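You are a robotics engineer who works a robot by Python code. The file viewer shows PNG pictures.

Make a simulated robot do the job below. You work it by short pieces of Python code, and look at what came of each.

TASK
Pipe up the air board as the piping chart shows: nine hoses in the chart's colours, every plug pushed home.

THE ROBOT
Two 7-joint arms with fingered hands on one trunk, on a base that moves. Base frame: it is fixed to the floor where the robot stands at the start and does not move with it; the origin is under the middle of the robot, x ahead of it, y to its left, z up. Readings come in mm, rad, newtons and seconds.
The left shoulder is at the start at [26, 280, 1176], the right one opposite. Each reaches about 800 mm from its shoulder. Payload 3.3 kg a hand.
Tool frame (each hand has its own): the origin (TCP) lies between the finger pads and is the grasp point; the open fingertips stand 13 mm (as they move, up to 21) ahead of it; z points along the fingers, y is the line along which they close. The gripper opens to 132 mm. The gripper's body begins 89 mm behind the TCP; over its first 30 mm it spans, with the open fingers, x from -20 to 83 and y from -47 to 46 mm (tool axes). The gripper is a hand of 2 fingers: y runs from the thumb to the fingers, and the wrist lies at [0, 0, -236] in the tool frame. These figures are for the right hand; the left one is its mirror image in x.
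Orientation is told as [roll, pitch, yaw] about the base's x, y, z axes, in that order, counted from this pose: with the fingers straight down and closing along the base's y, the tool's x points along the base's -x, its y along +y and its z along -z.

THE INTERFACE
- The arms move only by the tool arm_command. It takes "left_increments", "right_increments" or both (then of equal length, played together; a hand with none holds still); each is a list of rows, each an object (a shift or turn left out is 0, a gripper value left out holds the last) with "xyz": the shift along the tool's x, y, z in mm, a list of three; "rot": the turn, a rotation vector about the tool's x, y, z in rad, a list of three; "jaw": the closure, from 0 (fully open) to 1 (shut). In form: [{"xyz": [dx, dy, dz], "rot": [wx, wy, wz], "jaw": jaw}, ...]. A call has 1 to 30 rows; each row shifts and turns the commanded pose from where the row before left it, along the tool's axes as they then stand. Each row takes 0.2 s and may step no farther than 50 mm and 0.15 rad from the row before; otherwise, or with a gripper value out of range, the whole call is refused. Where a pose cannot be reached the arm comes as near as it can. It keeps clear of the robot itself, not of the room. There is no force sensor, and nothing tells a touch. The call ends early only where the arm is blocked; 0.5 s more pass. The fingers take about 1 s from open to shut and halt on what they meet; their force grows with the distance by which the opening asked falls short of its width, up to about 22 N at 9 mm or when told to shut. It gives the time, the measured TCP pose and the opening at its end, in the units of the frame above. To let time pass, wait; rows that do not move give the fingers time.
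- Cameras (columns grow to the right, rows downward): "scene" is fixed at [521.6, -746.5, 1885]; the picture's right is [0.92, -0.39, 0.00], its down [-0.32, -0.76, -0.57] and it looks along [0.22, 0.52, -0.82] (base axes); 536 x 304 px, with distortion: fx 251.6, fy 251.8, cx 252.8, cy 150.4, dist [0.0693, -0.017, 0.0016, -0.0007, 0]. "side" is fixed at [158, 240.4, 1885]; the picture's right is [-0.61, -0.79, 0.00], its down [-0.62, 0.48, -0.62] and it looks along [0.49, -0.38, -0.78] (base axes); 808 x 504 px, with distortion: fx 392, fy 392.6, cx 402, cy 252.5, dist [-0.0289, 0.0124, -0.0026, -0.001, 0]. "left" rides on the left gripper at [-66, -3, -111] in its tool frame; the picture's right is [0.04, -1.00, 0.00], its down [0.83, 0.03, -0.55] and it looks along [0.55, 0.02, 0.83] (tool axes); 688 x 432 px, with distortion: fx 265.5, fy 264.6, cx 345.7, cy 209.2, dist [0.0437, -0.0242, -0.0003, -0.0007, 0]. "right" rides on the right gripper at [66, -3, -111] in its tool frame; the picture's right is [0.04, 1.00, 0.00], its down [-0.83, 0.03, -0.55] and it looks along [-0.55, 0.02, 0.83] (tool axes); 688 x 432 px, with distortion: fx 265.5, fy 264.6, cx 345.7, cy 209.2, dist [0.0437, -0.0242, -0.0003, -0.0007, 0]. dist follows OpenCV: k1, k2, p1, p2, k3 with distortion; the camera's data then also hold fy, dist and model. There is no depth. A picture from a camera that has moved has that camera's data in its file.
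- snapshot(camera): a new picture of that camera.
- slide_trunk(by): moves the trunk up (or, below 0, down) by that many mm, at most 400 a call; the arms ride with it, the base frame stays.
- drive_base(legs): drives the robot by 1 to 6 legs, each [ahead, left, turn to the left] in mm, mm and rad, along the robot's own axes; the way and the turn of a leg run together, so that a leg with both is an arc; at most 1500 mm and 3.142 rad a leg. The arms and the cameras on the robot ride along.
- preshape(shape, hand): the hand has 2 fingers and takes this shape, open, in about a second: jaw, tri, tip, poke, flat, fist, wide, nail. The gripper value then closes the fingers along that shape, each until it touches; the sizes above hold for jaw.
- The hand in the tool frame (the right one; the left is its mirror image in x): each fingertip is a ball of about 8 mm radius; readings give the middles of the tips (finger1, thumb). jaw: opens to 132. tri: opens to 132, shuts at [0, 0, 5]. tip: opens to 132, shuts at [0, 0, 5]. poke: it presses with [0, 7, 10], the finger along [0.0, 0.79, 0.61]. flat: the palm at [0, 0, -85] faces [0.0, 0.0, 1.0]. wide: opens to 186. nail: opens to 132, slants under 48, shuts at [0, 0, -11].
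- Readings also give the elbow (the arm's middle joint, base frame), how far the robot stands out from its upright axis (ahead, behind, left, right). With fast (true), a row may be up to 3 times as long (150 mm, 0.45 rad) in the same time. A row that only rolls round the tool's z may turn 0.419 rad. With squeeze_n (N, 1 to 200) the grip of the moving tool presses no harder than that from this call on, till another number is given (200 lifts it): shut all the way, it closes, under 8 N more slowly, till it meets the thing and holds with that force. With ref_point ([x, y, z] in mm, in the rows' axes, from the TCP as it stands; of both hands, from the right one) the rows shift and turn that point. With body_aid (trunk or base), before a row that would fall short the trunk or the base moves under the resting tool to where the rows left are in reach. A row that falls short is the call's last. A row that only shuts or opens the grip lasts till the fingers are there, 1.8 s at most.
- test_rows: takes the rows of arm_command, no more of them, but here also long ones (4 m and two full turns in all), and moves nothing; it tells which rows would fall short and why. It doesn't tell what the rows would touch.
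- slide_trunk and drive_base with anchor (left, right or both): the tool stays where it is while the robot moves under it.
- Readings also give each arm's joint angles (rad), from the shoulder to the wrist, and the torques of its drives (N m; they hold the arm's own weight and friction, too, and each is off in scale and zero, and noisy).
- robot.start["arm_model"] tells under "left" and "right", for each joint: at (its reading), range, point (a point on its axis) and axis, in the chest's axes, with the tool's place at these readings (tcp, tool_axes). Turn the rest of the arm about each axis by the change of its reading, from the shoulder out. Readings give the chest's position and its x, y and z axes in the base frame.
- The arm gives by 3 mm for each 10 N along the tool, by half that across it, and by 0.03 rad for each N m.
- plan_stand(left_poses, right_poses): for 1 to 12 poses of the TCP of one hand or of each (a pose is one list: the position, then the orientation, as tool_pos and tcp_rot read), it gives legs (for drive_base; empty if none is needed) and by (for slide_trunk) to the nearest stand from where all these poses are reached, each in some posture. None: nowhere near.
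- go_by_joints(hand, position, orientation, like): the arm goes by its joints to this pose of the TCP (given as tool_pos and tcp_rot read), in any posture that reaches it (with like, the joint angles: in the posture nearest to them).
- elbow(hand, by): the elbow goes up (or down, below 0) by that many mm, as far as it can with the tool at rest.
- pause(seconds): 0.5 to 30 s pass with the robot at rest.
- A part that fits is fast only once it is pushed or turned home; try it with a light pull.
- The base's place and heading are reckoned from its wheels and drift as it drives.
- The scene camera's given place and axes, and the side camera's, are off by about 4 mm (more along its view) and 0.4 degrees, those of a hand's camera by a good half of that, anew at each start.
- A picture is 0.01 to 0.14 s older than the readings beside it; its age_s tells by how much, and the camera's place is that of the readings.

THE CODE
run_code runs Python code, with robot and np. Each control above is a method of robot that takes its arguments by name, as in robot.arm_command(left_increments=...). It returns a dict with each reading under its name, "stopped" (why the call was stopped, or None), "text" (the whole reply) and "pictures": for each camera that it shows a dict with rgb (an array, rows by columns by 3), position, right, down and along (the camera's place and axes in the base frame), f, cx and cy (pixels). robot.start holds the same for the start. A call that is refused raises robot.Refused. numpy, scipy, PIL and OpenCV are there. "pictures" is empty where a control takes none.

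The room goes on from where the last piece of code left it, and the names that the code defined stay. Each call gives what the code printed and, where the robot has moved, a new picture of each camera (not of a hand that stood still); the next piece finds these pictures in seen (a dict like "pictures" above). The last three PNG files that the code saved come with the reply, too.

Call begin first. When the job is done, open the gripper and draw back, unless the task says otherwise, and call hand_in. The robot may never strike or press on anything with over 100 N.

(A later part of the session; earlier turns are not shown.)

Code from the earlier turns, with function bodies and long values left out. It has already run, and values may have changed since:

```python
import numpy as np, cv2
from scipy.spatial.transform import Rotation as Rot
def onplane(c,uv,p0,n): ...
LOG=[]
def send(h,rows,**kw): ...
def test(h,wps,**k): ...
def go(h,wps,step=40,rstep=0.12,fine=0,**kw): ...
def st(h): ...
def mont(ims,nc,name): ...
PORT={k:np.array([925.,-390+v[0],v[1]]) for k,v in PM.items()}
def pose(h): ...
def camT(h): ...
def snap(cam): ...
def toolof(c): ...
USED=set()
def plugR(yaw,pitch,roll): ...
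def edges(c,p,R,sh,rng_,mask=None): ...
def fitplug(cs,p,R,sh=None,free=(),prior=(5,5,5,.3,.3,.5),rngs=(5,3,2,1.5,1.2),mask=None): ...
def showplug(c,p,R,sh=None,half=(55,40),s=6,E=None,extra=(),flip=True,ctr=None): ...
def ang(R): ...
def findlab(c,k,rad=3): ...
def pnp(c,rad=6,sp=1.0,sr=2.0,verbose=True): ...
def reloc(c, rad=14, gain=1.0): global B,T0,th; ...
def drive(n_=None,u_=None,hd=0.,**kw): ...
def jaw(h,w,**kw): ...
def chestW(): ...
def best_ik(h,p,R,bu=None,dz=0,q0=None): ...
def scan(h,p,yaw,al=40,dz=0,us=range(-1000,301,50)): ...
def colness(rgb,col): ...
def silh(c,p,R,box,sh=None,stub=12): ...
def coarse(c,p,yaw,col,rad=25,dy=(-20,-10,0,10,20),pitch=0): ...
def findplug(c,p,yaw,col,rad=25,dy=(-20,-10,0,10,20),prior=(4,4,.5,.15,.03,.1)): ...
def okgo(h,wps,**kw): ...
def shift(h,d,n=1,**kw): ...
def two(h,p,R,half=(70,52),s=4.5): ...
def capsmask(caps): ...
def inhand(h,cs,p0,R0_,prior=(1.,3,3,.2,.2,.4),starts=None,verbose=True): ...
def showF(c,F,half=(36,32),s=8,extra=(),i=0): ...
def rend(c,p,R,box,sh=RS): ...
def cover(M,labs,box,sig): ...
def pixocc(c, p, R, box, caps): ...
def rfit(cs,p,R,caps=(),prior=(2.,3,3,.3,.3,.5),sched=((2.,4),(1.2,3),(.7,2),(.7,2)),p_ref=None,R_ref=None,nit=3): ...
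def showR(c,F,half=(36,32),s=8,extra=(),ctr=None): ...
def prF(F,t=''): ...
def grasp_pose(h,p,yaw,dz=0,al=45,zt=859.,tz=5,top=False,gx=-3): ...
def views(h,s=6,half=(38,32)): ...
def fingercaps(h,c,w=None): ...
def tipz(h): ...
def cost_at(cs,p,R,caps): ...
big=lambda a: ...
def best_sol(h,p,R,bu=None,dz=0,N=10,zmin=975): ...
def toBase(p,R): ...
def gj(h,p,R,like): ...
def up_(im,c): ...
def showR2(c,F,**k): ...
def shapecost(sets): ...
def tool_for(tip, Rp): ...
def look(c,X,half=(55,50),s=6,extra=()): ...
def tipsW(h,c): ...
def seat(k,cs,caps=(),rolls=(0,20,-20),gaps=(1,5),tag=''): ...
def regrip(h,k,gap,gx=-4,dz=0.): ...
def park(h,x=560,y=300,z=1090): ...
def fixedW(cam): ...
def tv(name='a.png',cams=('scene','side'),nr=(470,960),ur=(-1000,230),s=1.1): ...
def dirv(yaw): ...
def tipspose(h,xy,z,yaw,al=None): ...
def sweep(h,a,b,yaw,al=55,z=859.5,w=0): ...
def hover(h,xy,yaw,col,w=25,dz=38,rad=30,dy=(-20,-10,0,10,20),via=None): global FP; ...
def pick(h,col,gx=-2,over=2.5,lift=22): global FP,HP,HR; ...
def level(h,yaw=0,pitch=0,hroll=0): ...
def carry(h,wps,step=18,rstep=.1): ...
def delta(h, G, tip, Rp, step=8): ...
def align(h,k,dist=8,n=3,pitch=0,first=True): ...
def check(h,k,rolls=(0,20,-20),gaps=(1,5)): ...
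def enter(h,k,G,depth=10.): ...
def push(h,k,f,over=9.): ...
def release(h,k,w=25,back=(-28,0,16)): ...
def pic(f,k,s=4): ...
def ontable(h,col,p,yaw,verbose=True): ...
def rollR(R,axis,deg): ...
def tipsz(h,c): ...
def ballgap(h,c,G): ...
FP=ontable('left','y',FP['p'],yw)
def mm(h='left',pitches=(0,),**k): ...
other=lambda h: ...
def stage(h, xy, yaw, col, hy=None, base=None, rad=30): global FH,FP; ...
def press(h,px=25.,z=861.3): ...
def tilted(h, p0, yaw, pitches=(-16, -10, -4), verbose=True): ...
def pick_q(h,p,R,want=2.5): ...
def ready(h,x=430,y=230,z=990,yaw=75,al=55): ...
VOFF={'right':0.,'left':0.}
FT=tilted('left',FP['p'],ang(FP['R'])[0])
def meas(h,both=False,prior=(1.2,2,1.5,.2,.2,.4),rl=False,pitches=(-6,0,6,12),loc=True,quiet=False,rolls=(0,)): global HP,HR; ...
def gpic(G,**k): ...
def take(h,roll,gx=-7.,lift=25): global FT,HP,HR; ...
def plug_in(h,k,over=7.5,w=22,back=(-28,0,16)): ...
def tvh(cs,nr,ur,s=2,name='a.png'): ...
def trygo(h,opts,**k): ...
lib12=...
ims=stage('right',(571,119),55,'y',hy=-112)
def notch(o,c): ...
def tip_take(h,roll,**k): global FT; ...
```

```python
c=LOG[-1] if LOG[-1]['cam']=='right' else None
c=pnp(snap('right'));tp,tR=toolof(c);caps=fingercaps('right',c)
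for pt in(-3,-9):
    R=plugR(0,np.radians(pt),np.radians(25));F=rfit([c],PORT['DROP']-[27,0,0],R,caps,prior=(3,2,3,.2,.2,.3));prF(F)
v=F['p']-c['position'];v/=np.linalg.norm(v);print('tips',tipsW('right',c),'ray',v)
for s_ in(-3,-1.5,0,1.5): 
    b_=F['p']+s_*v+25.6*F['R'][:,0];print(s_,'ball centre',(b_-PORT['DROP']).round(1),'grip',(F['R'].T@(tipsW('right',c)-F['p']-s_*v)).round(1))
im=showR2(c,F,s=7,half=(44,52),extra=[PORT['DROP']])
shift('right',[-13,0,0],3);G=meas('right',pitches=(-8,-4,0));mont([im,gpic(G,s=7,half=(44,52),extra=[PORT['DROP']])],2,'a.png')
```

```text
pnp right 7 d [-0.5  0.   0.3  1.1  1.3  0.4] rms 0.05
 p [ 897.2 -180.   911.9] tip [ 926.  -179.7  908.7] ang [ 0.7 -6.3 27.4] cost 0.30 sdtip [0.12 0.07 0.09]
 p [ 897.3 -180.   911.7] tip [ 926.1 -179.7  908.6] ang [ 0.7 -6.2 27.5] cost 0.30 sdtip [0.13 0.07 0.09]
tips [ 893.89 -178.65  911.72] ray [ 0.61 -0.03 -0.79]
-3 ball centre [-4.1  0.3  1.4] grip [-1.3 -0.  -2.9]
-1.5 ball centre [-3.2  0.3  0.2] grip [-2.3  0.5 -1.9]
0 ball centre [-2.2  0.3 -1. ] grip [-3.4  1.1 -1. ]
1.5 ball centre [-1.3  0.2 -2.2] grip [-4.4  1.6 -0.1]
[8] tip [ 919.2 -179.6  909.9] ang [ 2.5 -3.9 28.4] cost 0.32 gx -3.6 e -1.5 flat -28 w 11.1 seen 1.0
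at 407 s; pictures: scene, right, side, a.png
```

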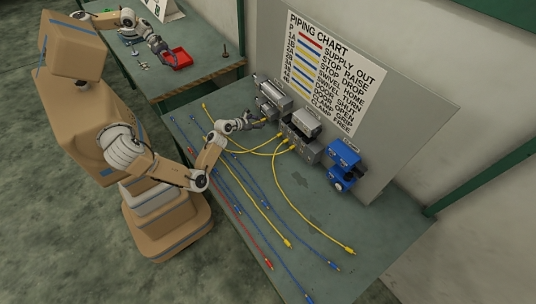

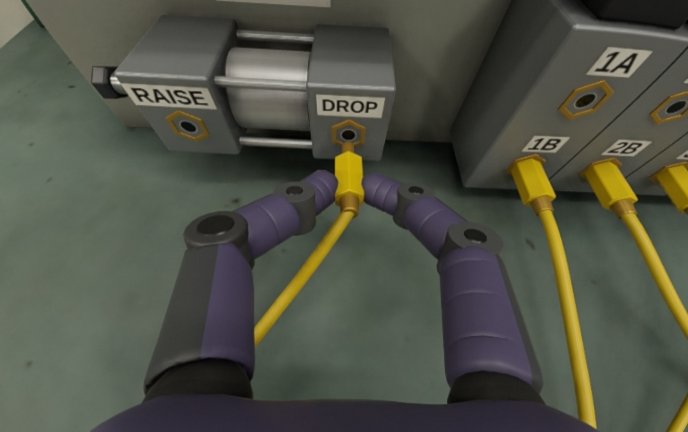

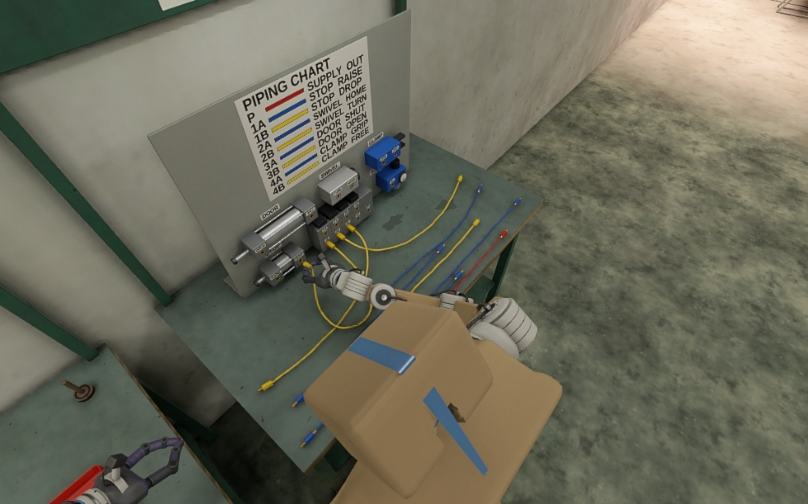

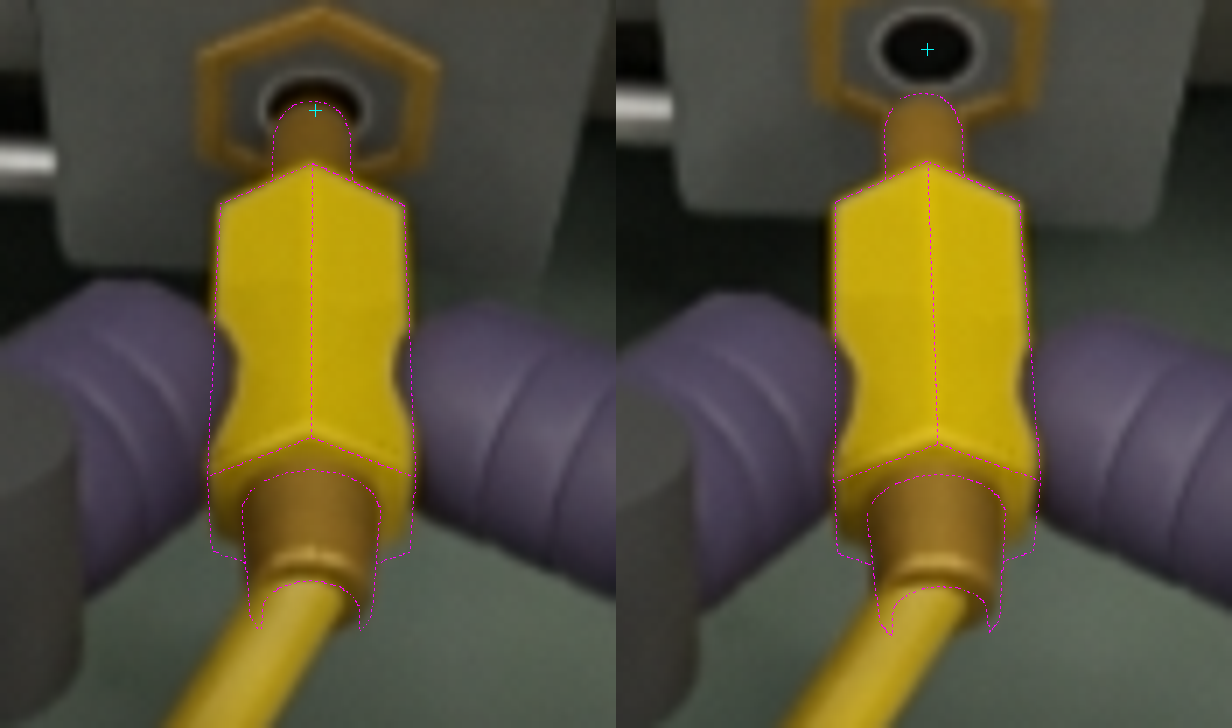

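```python
def enter(h,k,G,depth=9.,amp=1.7,dz=0.):
    e=PORT[k]-G['tip']+[0,0,dz];R=pose(h)[1];pts_=[np.zeros(3),np.array([(e[0]-1.5)/2,e[1],e[2]]),e+[-1.5,0,0]]
    for i in range(16): pts_.append(e+[-1.5+.45*(i+1),0,amp*[1,0,-1,0][i%4]])
    pts_+=[e+[(5.7+depth)/2,0,0],e+[depth,0,0]]
    send(h,[{'xyz':list(map(float,R.T@(b-a)))} for a,b in zip(pts_[:-1],pts_[1:])])
    return check(h,k,rolls=(ang(G['R'])[2],),gaps=(6.5,10))
def plug_in(h,k,over=7.5,w=22,back=(-28,0,16),dz=0.,first=True):
    G=align(h,k,first=first,n=2);ims=[gpic(G,extra=[PORT[k]],ctr=G['tip'])]
    try:
        if np.abs(G['tip']-PORT[k])[1:].max()>2.0: print('not lined up');return
        f=enter(h,k,G,dz=dz);ims.append(pic(f,k))
        if f['gap']>11 or abs(ang(f['R'])[0])>4: print('did not enter cleanly');return
        L=f['gap']+over;shift(h,[L,0,0],int(L/3)+1);f=check(h,k,rolls=(ang(f['R'])[2],),gaps=(.5,3));ims.append(pic(f,k));ov=over
        if f['gap']>.85:
            shift(h,[3,0,0],1);ov+=3;f=check(h,k,rolls=(ang(f['R'])[2],),gaps=(.5,3))
        shift(h,[-5,0,0],2)
        f=release(h,k,w,back);ims.append(pic(f,k))
        if f['gap']<1.0: USED.add(k)
    finally: mont(ims,4,'a.png');st(h)
BIAS=0.8
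plug_in('right','DROP',first=False)
```

```text
[8] tip [ 919.1 -179.5  909.7] ang [ 2.6 -4.4 27.6] cost 0.32 gx -3.4 e -1.6 flat -27 w 11.1 seen 1.0
[9] tip [ 917.4 -180.2  909.7] ang [-1.3 -0.5 28.2] cost 0.28 gx -3.5 e -1.7 flat -28 w 10.8 seen 1.0
[7] DROP gap 15.5 off [ 0.4 -0.1] ang [ 0.7 -2.2 29.6] cost 0.33
    tips-port [-30.3   2.6  -1.1] w 12.1
did not enter cleanly
right p [ 890.6 -177.6  910.5] yaw -2.4 alpha 69.6 roll -0.2 w 12.1 q [ 0.58  0.34 -0.75  1.53  0.37 -0.82  2.1 ] elb [ 445. -294.  957.]
at 412 s; pictures: scene, right, side, a.png
```

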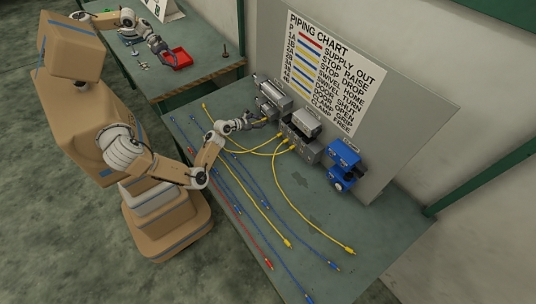

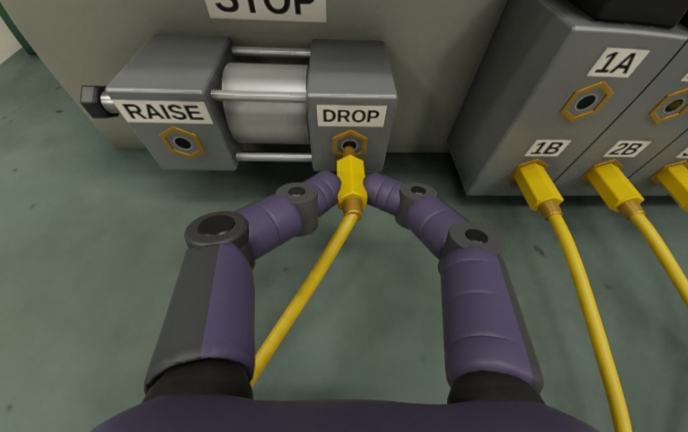

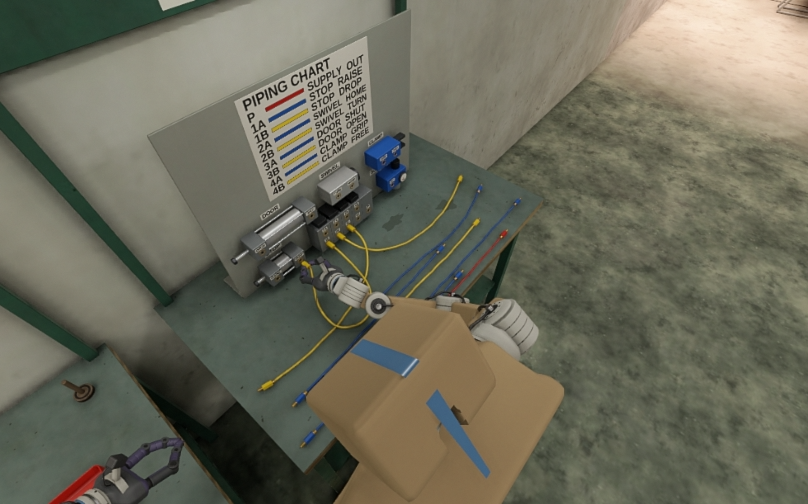

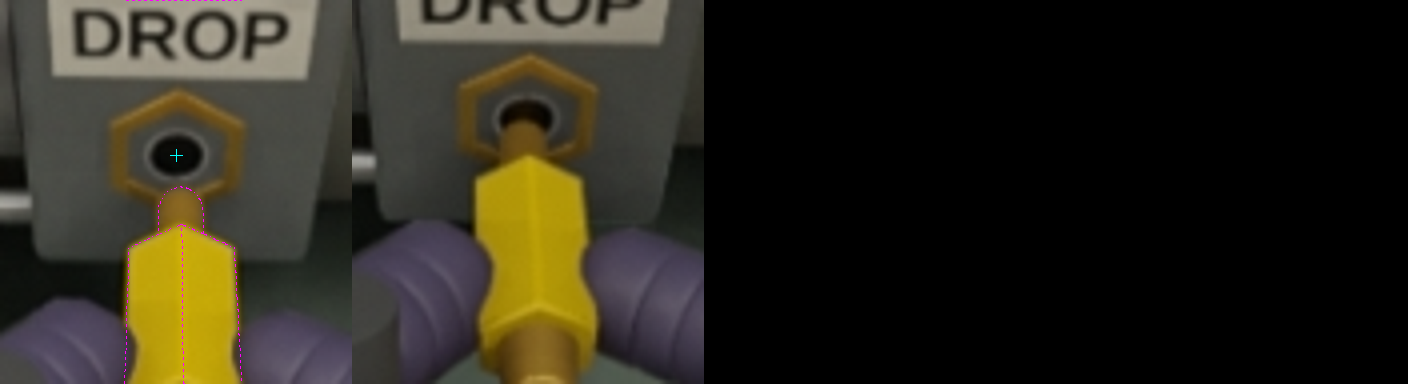

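```python
c0=pnp(snap('right'));shift('right',[-17,0,0],4)
trygo('left',[[tipspose('left',p_,z_,y_,a_)] for p_,z_,y_,a_ in [((800,10),925,-62,75),((780,40),930,-62,72),((760,60),940,-60,70)]]);jaw('left',60);st('left')
G=meas('right',pitches=(-8,-3,3,8),rolls=(0,));cl=pnp(snap('left'),12,4,6);c=G['cs'][0];caps=fingercaps('right',c)
L=[rfit([c,cl],G['raw']+s_*(G['raw']-c['position'])/130,G['R'],caps,prior=(3,3,3,.2,.2,.3)) for s_ in(0,3,6)]
for F in L: prF(F);print(F['R'].T@(G['tips']-F['p']))
F=min(L,key=lambda f:f['cost'])
mont([gpic(G,s=6),showR2(cl,dict(G,p=G['raw']),s=6,half=(44,48),extra=[PORT['DROP']]),showR2(c,F,s=6,half=(44,48)),showR2(cl,F,s=6,half=(44,48),extra=[PORT['DROP']])],2,'a.png')
```

```text
pnp right 7 d [-0.5  1.   0.8 -0.6  1.8  2.6] rms 0.05
left p [800.5  12.6 924.5] yaw -61.9 alpha 75.0 roll 0.2 w 59.8 q [ 1.16  0.41 -1.59  1.38 -0.02  0.05  2.76] elb [ 537.  434. 1069.]
[9] tip [ 918.8 -181.5  908.5] ang [  0.3   0.1 -28.5] cost 0.29 gx -5.6 e 0.8 flat 29 w 10.5 seen 1.0
pnp left 4 d [-1.5  0.1  0.1 -0.3 -0.3  1.9] rms 0.04
 p [ 889.5 -181.6  908.8] tip [ 918.5 -181.5  908.6] ang [  0.2  -0.4 -29.9] cost 0.34 sdtip [0.04 0.04 0.04]
[-5.27  1.93 -0.6 ]
 p [ 889.5 -181.6  908.8] tip [ 918.5 -181.5  908.6] ang [  0.3  -0.4 -29.7] cost 0.35 sdtip [0.04 0.04 0.04]
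[-5.29  1.94 -0.59]
 p [ 889.5 -181.6  908.8] tip [ 918.5 -181.5  908.6] ang [  0.3  -0.4 -29.5] cost 0.34 sdtip [0.04 0.04 0.05]
[-5.27  1.92 -0.59]
at 418 s; pictures: scene, right, left, side, a.png
```

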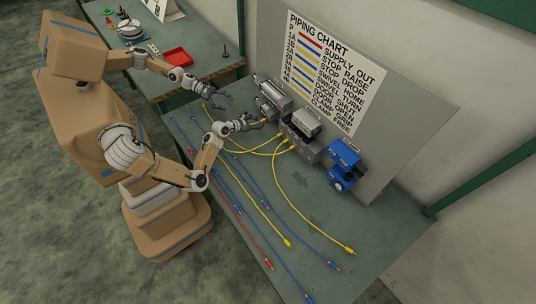

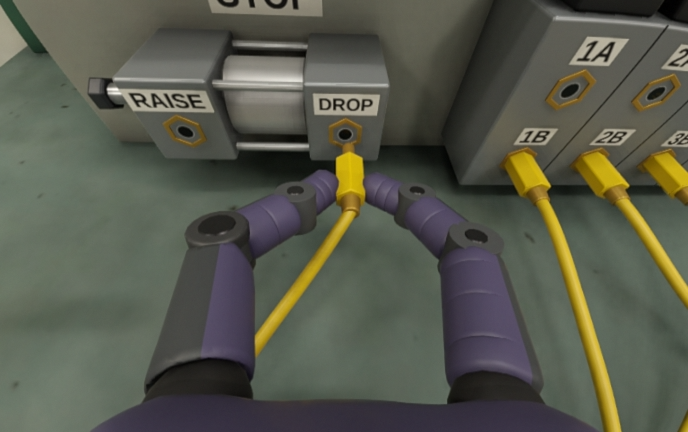

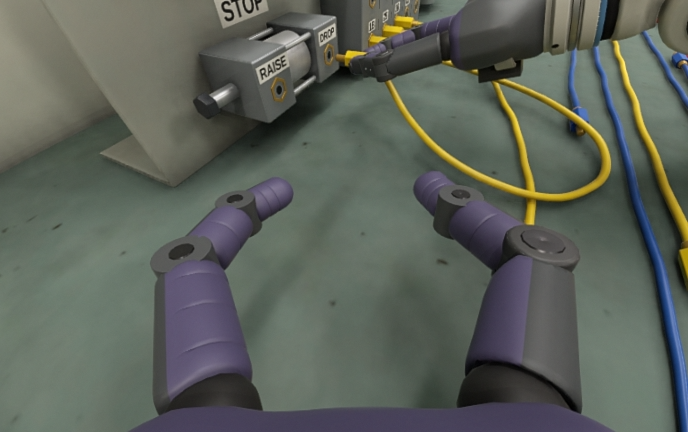

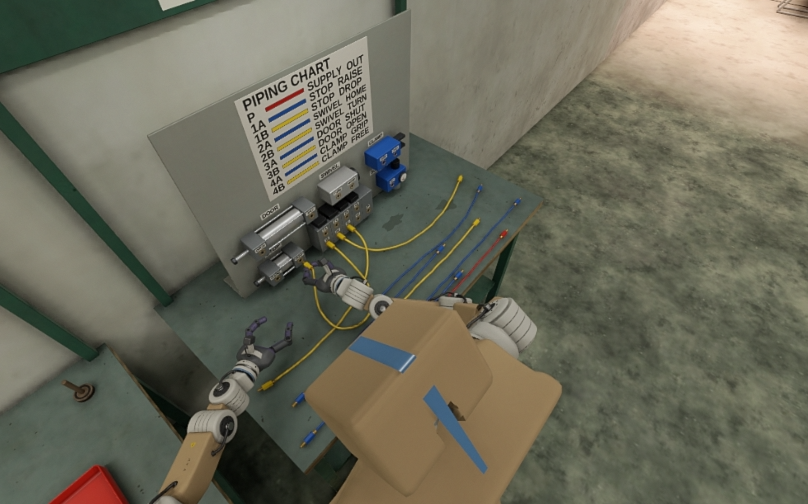

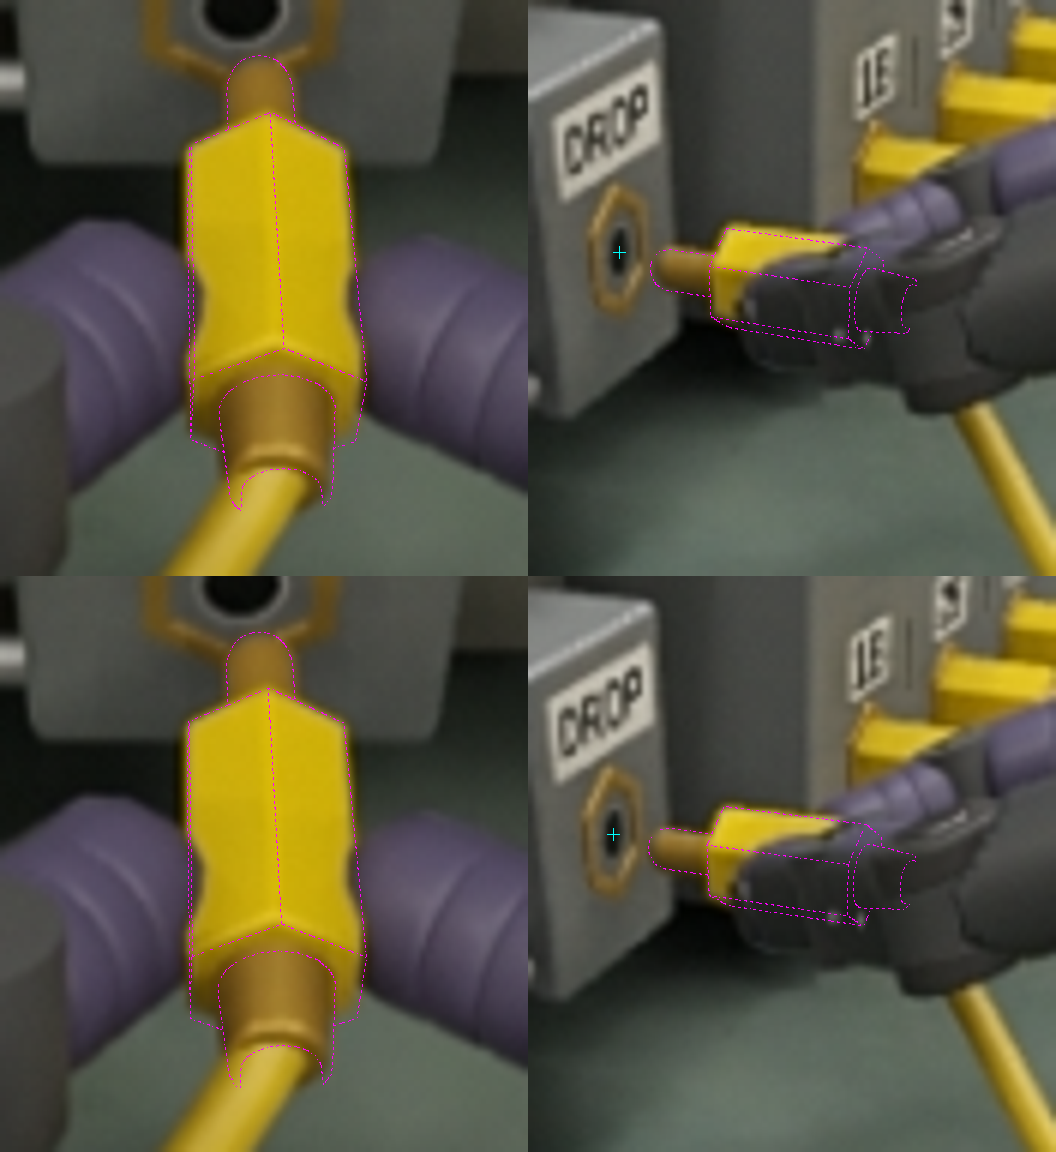

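```python
def align(h,k,dist=8,n=3,pitch=0,first=True,both=True):
    for i in range(n+1):
        G=meas(h,rl=(i==0 and first),pitches=(-5,0,5) if i==0 else (0,),both=both and (i>0 or not first),prior=(2.5,2.5,2.5,.2,.2,.4));e=PORT[k]-[dist,0,0]-G['tip'];a=ang(G['R'])
        if ((i>0 or not first) and np.abs(e[1:]).max()<1.3 and abs(e[0])<2.5 and abs(a[0])<1.8 and abs(a[1]-pitch)<2.5) or i==n: break
        Rp=Rot.from_rotvec(np.cross(G['R'][:,0],plugR(0,np.radians(pitch),0)[:,0])).as_matrix()@G['R']
        if abs(a[0])<1 and abs(a[1]-pitch)<1.5: Rp=G['R']
        delta(h,G,PORT[k]-[dist,0,0],Rp)
    return G
def plug_in(h,k,over=7.5,w=22,back=(-28,0,16),dz=0.,first=True,both=True,amp=1.):
    G=align(h,k,first=first,n=3,both=both);ims=[gpic(G,extra=[PORT[k]],ctr=G['tip'])]
    if both: ims.append(showR2(G['cs'][1],G,s=4,half=(44,48),extra=[PORT[k]]))
    try:
        if np.abs(G['tip']-PORT[k])[1:].max()>2.0: print('not lined up');return
        f=enter(h,k,G,dz=dz,amp=amp);ims.append(pic(f,k))
        if f['gap']>10.5 or abs(ang(f['R'])[0])>4: print('did not enter cleanly');return
        L=f['gap']+over;shift(h,[L,0,0],int(L/3)+1);f=check(h,k,rolls=(ang(f['R'])[2],),gaps=(.5,3))
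        if f['gap']>.85:
            shift(h,[3,0,0],1);f=check(h,k,rolls=(ang(f['R'])[2],),gaps=(.5,3))
        shift(h,[-5,0,0],2)
        f=release(h,k,w,back);ims.append(pic(f,k))
        if f['gap']<1.0: USED.add(k)
    finally: mont(ims,4,'a.png');st(h)
plug_in('right','DROP',first=False)
```

```text
[9] tip [ 918.4 -181.4  908.6] ang [  0.3  -0.5 -29.5] cost 0.35 gx -5.2 e 0.4 flat 30 w 10.5 seen 1.0
[9] tip [ 916.7 -178.8  910.1] ang [  0.3  -0.4 -29.7] cost 0.33 gx -5.2 e 0.4 flat -30 w 10.5 seen 1.0
[7] DROP gap 7.3 off [-1.2  0.1] ang [  3.1   1.2 -27.4] cost 0.31
    tips-port [-24.9   1.5  -0.1] w 10.5
[7] DROP gap 0.7 off [-0.4  0. ] ang [  1.5   0.3 -28.3] cost 0.33
    tips-port [-16.5   2.8  -0.4] w 12.2
[10] DROP gap 0.6 off [-0.2  0. ] ang [  0.3  -0.1 -28.2] cost 0.23
    tips-port [-42.2   2.2  16. ] w 23.5
right p [ 878.8 -179.2  927.1] yaw -2.3 alpha 69.8 roll -0.4 w 23.5 q [ 0.56  0.36 -0.75  1.66  0.42 -0.9   2.05] elb [ 438. -301.  958.]
at 428 s; pictures: scene, right, side, a.png
```

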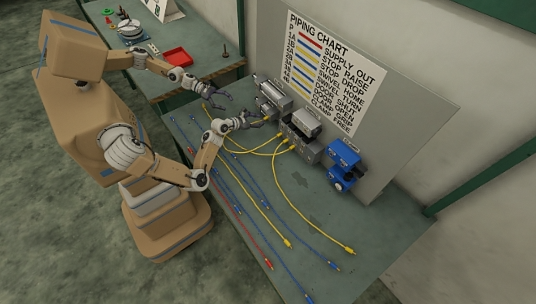

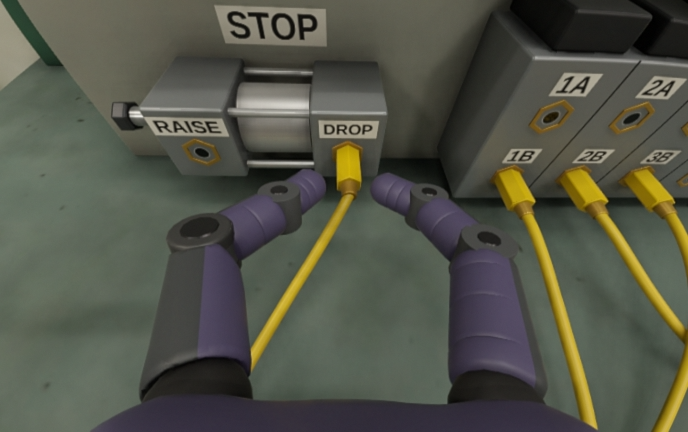

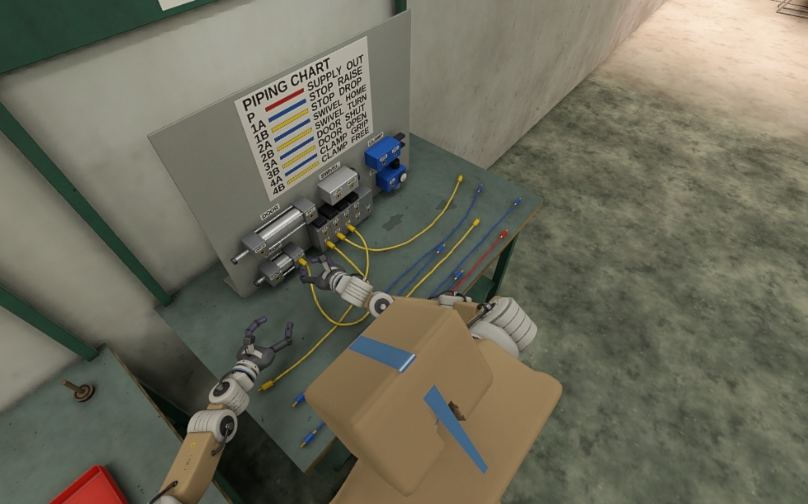

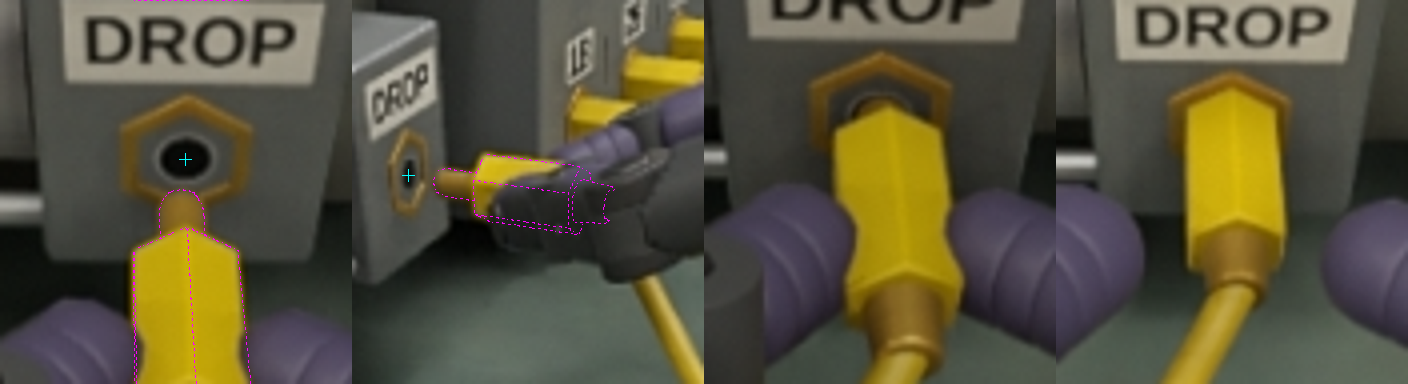

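```python
cl=pnp(snap('left'),verbose=False);seat('DROP',[cl],fingercaps('right',LOG[-2]),tag='side')
shift('right',[-40,0,70],2);ready('right',420,230,1000);ready('left',420,230,1000)
drive(250,-110)
COL='y';ims=stage('right',(604,-80),90,'y');mont(ims,2,'a.png')
```

```text
side DROP gap -0.5 off [ 0. -0.] ang [ -0.9   0.7 -28.5] cost 0.26
right p [ 674.6 -180.1  999.3] yaw 74.9 alpha 54.9 roll 0.1 w 23.4 q [ 0.84  0.92 -0.33  1.76 -1.48  0.29  2.48] elb [ 434. -438. 1082.]
left p [ 673.1  283.1 1001.9] yaw -75.0 alpha 55.5 roll -0.3 w 59.7 q [ 1.56  1.25 -1.54  1.89 -0.72  0.53  2.72] elb [ 405.  611. 1185.]
base [ 247.11 -112.71   -0.  ]
plug sc 0.91 [605.8 -83.3 857. ] [91.6 -0.6 -1.5] med 0.15 inl 78/93
plug sc 0.92 [604.6 -81.4 857. ] [91.5 -1.2  0.4] med 0.19 inl 63/88
right p [ 602.8 -107.3  904.7] yaw 90.0 alpha 52.0 roll 0.1 w 23.4 q [ 0.91  0.47 -0.92  1.85 -1.17 -0.1   2.58] elb [ 498. -491. 1030.]
left p [604.2 -24.1 899.7] yaw -88.4 alpha 49.7 roll 0.1 w 0.0 q [ 1.36  0.87 -1.61  2.   -0.65  0.16  2.68] elb [ 484.  384. 1136.]
at 445 s; pictures: scene, right, left, side, a.png
```

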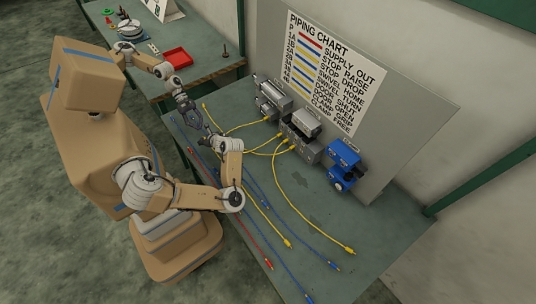

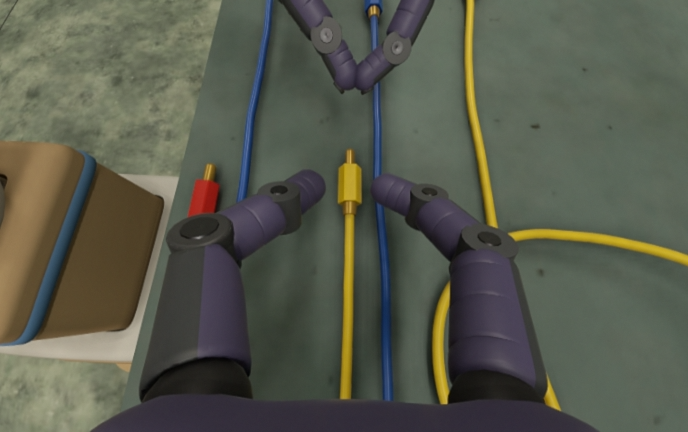

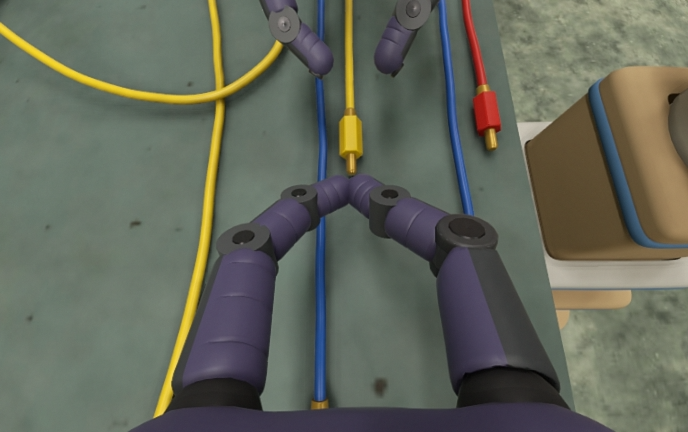

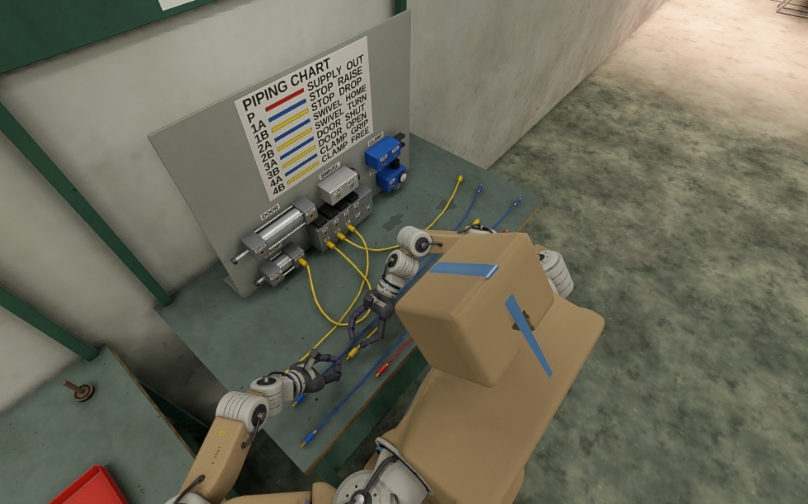

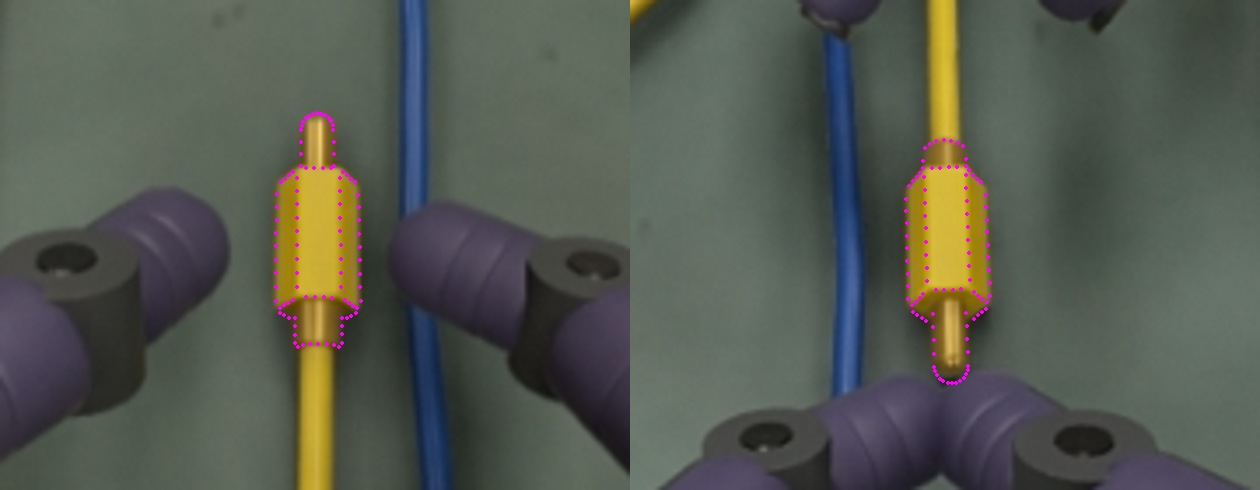

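```python
def sideview(h,k,dz=20):
    o=other(h);sg=1 if o=='left' else -1;p=PORT[k]
    opts=[[tipspose(o,(n_,p[1]+sg*du),p[2]+dz+z_,-62*sg,a_)] for n_,du,z_,a_ in [(800,190,0,75),(785,215,5,73),(770,245,10,72),(750,280,15,70),(730,320,20,70)]]
    trygo(o,opts);jaw(o,50);st(o)
G=tip_take('right',-12)
if G is not None:
    ready('left',430,250,1010)
    carry('right',[(625,-95,960,88),(715,-180,1010,62)])
    drive(250,-235)
    carry('right',[(800,-400,990,28),(845,-438,915,0)])
    sideview('right','4B',dz=60)
    G=meas('right',rl=True,pitches=(0,5))
```

```text
notch x 349.0 off 1.1
helper tips [604.7 -57.  861.7] want [603.9 -56.4] dtorque [-1.13 -0.56 -0.63]
tilted [605.7 -80.7 860.2] [ 91.6 -15.1  -0.4] cost 0.16 slide z 1.1
tilted [605.6 -81.3 860.4] [ 91.4 -15.8  -1.4] cost 0.17 slide z 1.3
tips-target [-1.  -1.5  0.7]
[0] tip [605.7 -53.  882.1] ang [91.4 -9.9  5.3] cost 0.27 gx -6.8 e -0.0 flat -17 w 12.4 seen 0.9
left p [ 676.   139.9 1009.5] yaw -74.8 alpha 55.2 roll -0.0 w 0.0 q [ 1.57  1.24 -1.5   1.8  -0.8   0.59  2.66] elb [ 400.  446. 1188.]
right p [ 711.1 -189.2 1008.2] yaw 60.2 alpha 61.6 roll -0.5 w 12.4 q [ 0.91  0.67 -0.64  2.01 -1.08 -0.25  2.95] elb [ 475. -544. 1051.]
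base [ 256.23 -239.28   -0.  ]
right p [ 833.2 -434.2  917.3] yaw -2.2 alpha 61.7 roll -0.0 w 11.0 q [ 0.74  0.5  -1.08  1.81  0.34 -1.22  2.42] elb [ 468. -624.  996.]
left p [ 796.7 -245.7  948.6] yaw -62.1 alpha 75.1 roll 0.0 w 49.1 q [ 1.14  0.52 -1.45  1.49 -0.14  0.05  2.73] elb [ 524.  174. 1070.]
pnp right 13 d [-0.3  3.4  0.6 -0.9  0.5  0.3] rms 0.05
[13] tip [ 872.5 -433.5  918.2] ang [-1.4  5.5 21.9] cost 0.26 gx -7.7 e 0.3 flat -22 w 11.0 seen 1.0
at 467 s; pictures: scene, right, left, side, a.png
```

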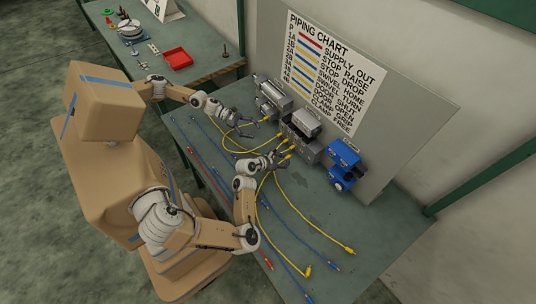

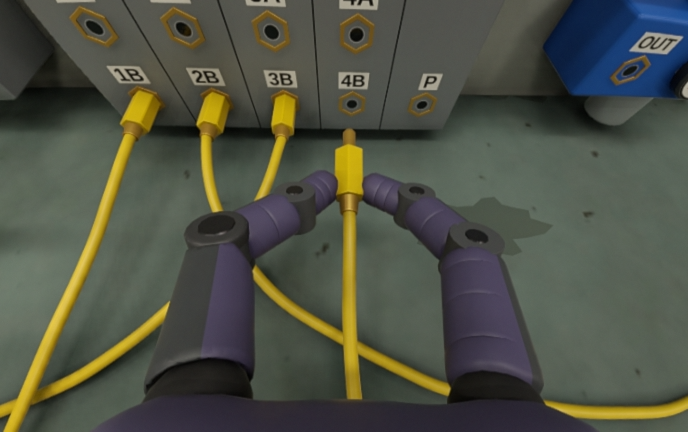

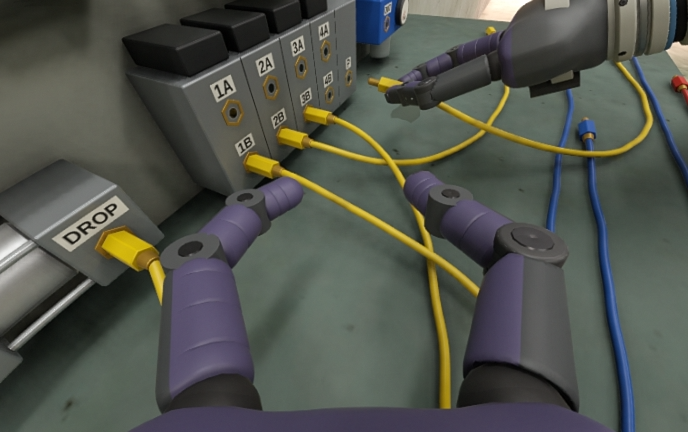

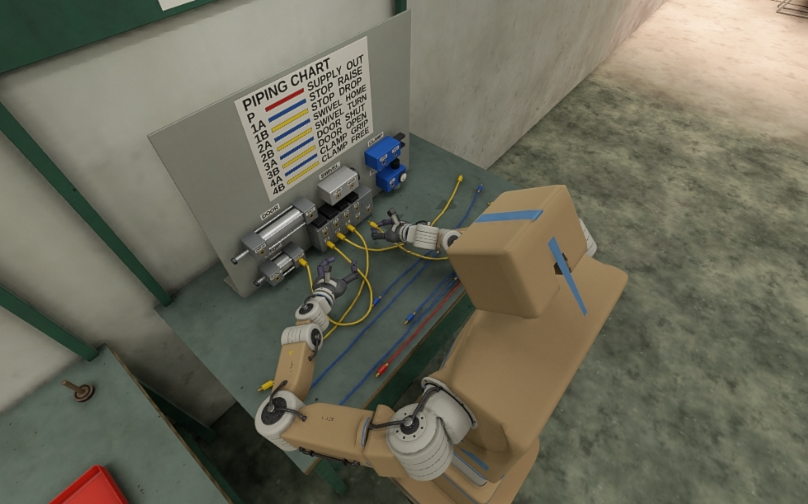

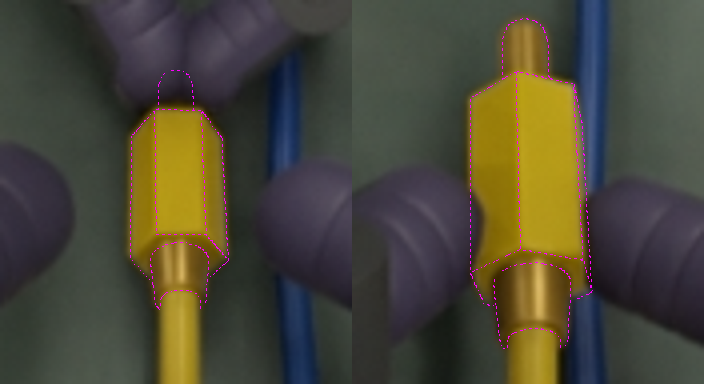

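```python
plug_in('right','4B')
```

```text
pnp right 13 d [ 0.   0.   0.6 -0.8  0.5  0. ] rms 0.05
[13] tip [ 872.6 -433.5  918. ] ang [-1.4  5.7 21.6] cost 0.25 gx -7.8 e 0.5 flat -22 w 11.0 seen 1.0
[10] tip [ 918.2 -436.4  889.9] ang [-0.1  0.5 24. ] cost 0.27 gx -7.8 e 0.5 flat -24 w 11.0 seen 1.0
[10] tip [ 917.4 -438.7  890.6] ang [-0.1  0.5 23.9] cost 0.26 gx -7.9 e 0.6 flat -24 w 11.0 seen 1.0
[9] 4B gap 9.4 off [-0.5  0. ] ang [ 1.2  0.8 21.6] cost 0.31
    tips-port [-29.7   1.1   0. ] w 12.5
[9] 4B gap 0.5 off [-0.1  0.1] ang [ 1.4 -0.6 29. ] cost 0.38
    tips-port [-18.6   1.9  -0.5] w 13.1
[12] 4B gap 0.4 off [-0.1 -0. ] ang [-0.1 -0.7 23.5] cost 0.22
    tips-port [-44.5   0.7  16.1] w 22.2
right p [ 877.6 -439.5  908.5] yaw -1.0 alpha 56.1 roll -0.1 w 22.2 q [ 0.7   0.34 -0.7   1.59 -0.1  -1.15  2.43] elb [ 476. -586.  978.]
at 478 s; pictures: scene, right, side, a.png
```

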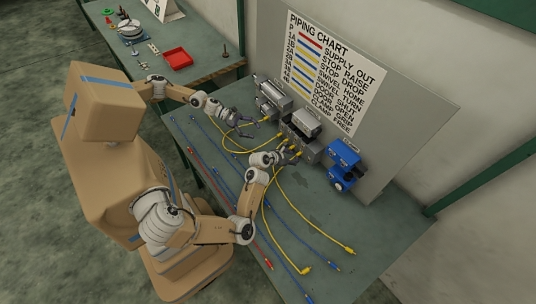

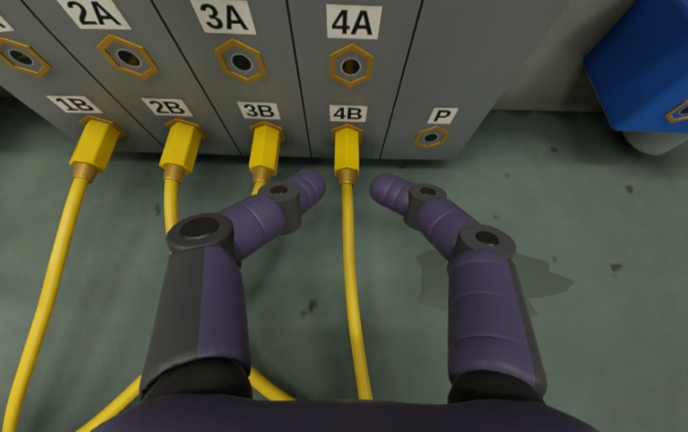

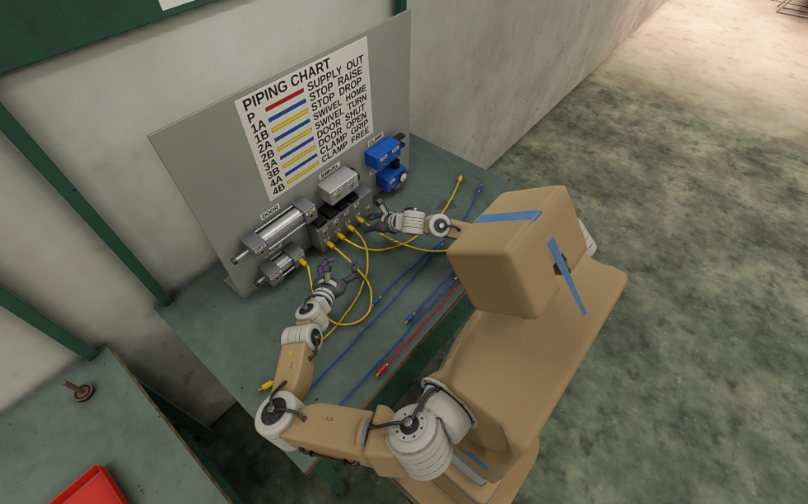

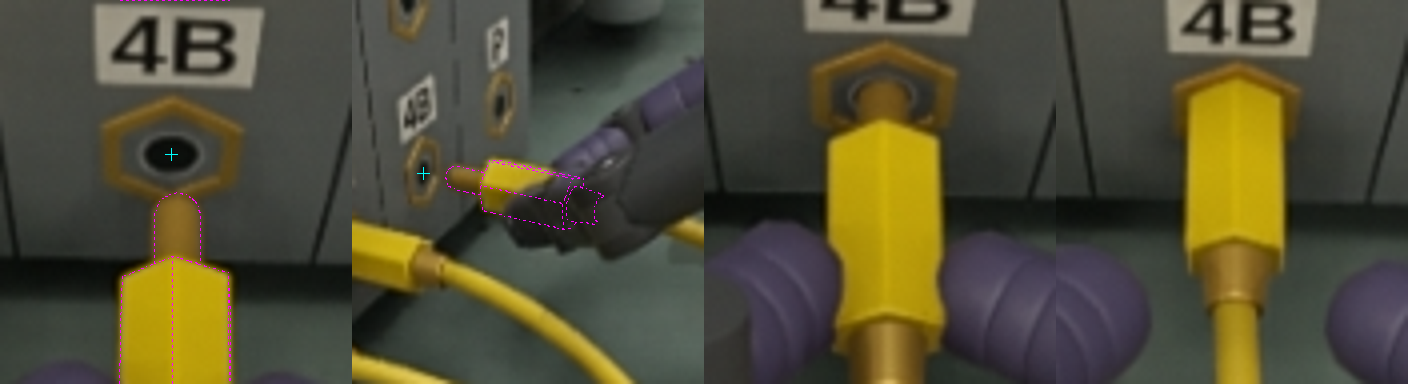

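```python
shift('right',[-40,0,70],2);ready('right',420,230,1010);ready('left',420,230,1010)
drive(205,-740)
COL='r';ims=stage('left',(505,-728),-90,'r');mont(ims,2,'a.png')
```

```text
right p [ 677.7 -467.3 1008.8] yaw 75.0 alpha 55.2 roll -0.1 w 22.0 q [ 1.12  1.13 -0.85  1.81 -1.1   0.45  2.61] elb [ 416. -760. 1137.]
left p [ 675.2   -2.6 1011.3] yaw -75.2 alpha 54.8 roll -0.3 w 49.4 q [ 1.61  1.23 -1.52  1.86 -0.78  0.55  2.73] elb [ 408.  321. 1186.]
base [ 198.55 -742.05   -0.01]
plug sc 0.98 [ 510.2 -738.   857. ] [-90.2  -0.8   3. ] med 0.20 inl 71/94
plug sc 0.98 [ 510.2 -739.2  857. ] [-90.5  -0.2   1.8] med 0.24 inl 64/94
left p [ 504.2 -701.6  904.8] yaw -89.8 alpha 51.9 roll 0.1 w 21.6 q [ 1.34  0.81 -1.64  2.18 -0.58 -0.03  2.79] elb [ 448. -260. 1128.]
right p [ 509.5 -797.3  898.8] yaw 89.8 alpha 49.7 roll -0.1 w 0.0 q [ 0.97  0.75 -1.08  2.12 -1.01 -0.03  2.69] elb [  417. -1196.  1059.]
at 495 s; pictures: scene, right, left, side, a.png
```

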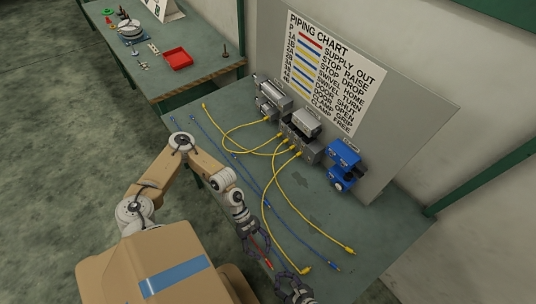

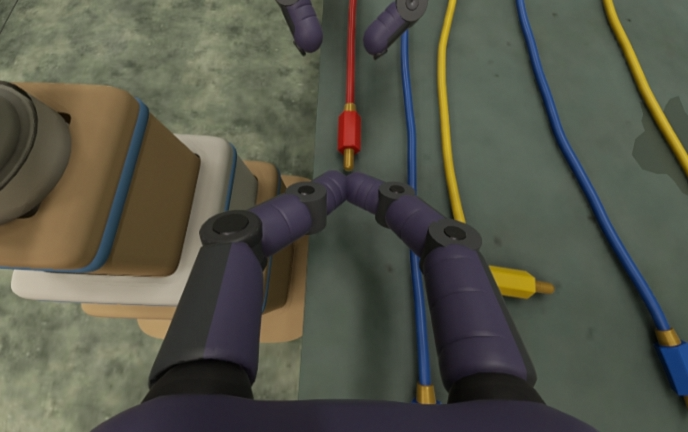

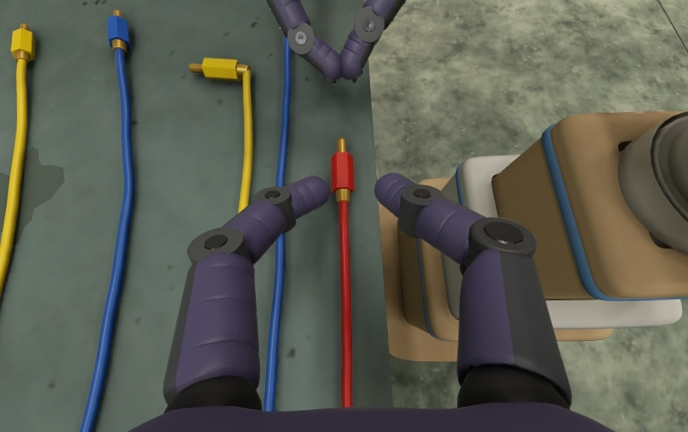

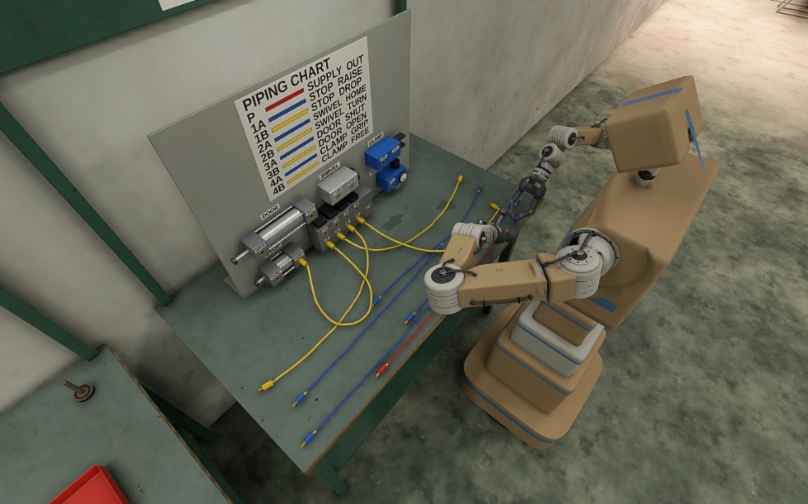

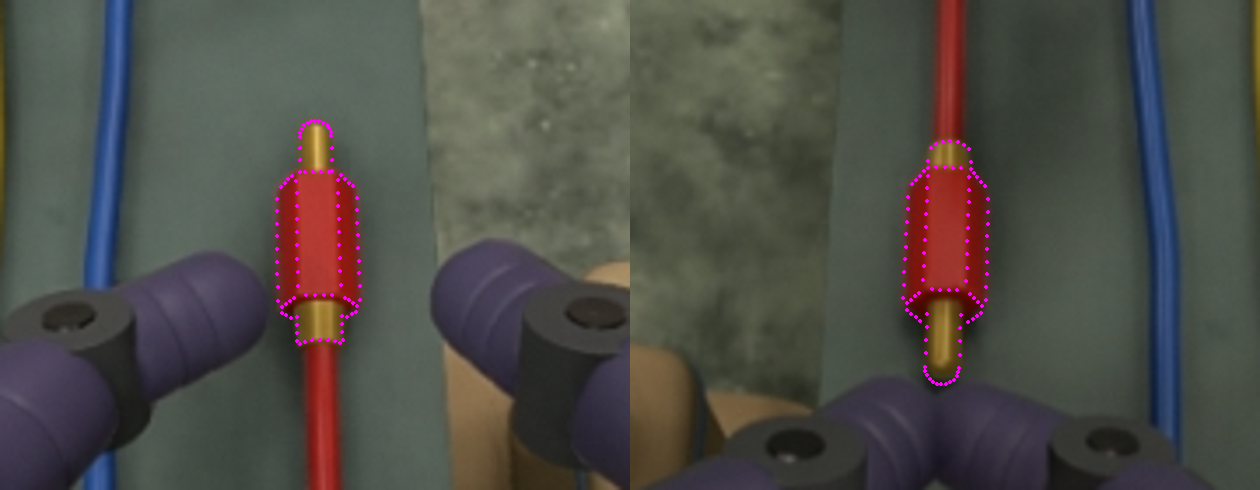

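```python
G=tip_take('left',12)
if G is not None:
    ready('right',430,270,1010)
    carry('left',[(540,-725,930,-85),(650,-660,1010,-62)])
    drive(250,-800)
    carry('left',[(790,-640,1000,-28),(845,-620,945,0)])
    sideview('left','OUT',dz=30)
    G=meas('left',rl=True,pitches=(0,5))
```

```text
notch x 346.0 off 0.0
helper tips [ 512.3 -764.   861.9] want [ 510.  -764.2] dtorque [-1.11  0.54 -0.31]
tilted [ 509.6 -737.6  860.2] [-89.1 -14.7   1. ] cost 0.15 slide z 3.9
tilted [ 509.5 -737.8  860.5] [-89.1 -15.8   1.7] cost 0.13 slide z 1.0
tips-target [ 1.  -0.6  1.4]
[0] tip [ 512.2 -767.3  880. ] ang [-90.4  -6.4  -4.9] cost 0.17 gx -8.2 e 4.2 flat 17 w 12.2 seen 1.0
right p [  627.1 -1013.6  1009.5] yaw 74.8 alpha 55.3 roll 0.2 w 0.0 q [ 1.2   1.16 -0.9   1.67 -1.18  0.56  2.47] elb [  355. -1270.  1144.]
left hand would fall short: row 7 (row 7: joint 5, 7 at its end (1 is at the shoulder); short by 12.0 mm and 0.035 rad; another posture of the arm reaches the last pose; with body_aid the robot looks for a place from which the rows are in reach)
left fingertips at the last pose, as now bent (base frame): [[787.0, -471.0, 1014.0], [768.0, -488.0, 1015.0]]
Traceback (most recent call last):
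  File "code85", line 5, in <module>
    carry('left',[(540,-725,930,-85),(650,-660,1010,-62)])
    ~~~~~^^^^^^^^^^^^^^^^^^^^^^^^^^^^^^^^^^^^^^^^^^^^^^^^^
RuntimeError: out of reach
at 507 s; pictures: scene, right, left, side, a.png
```

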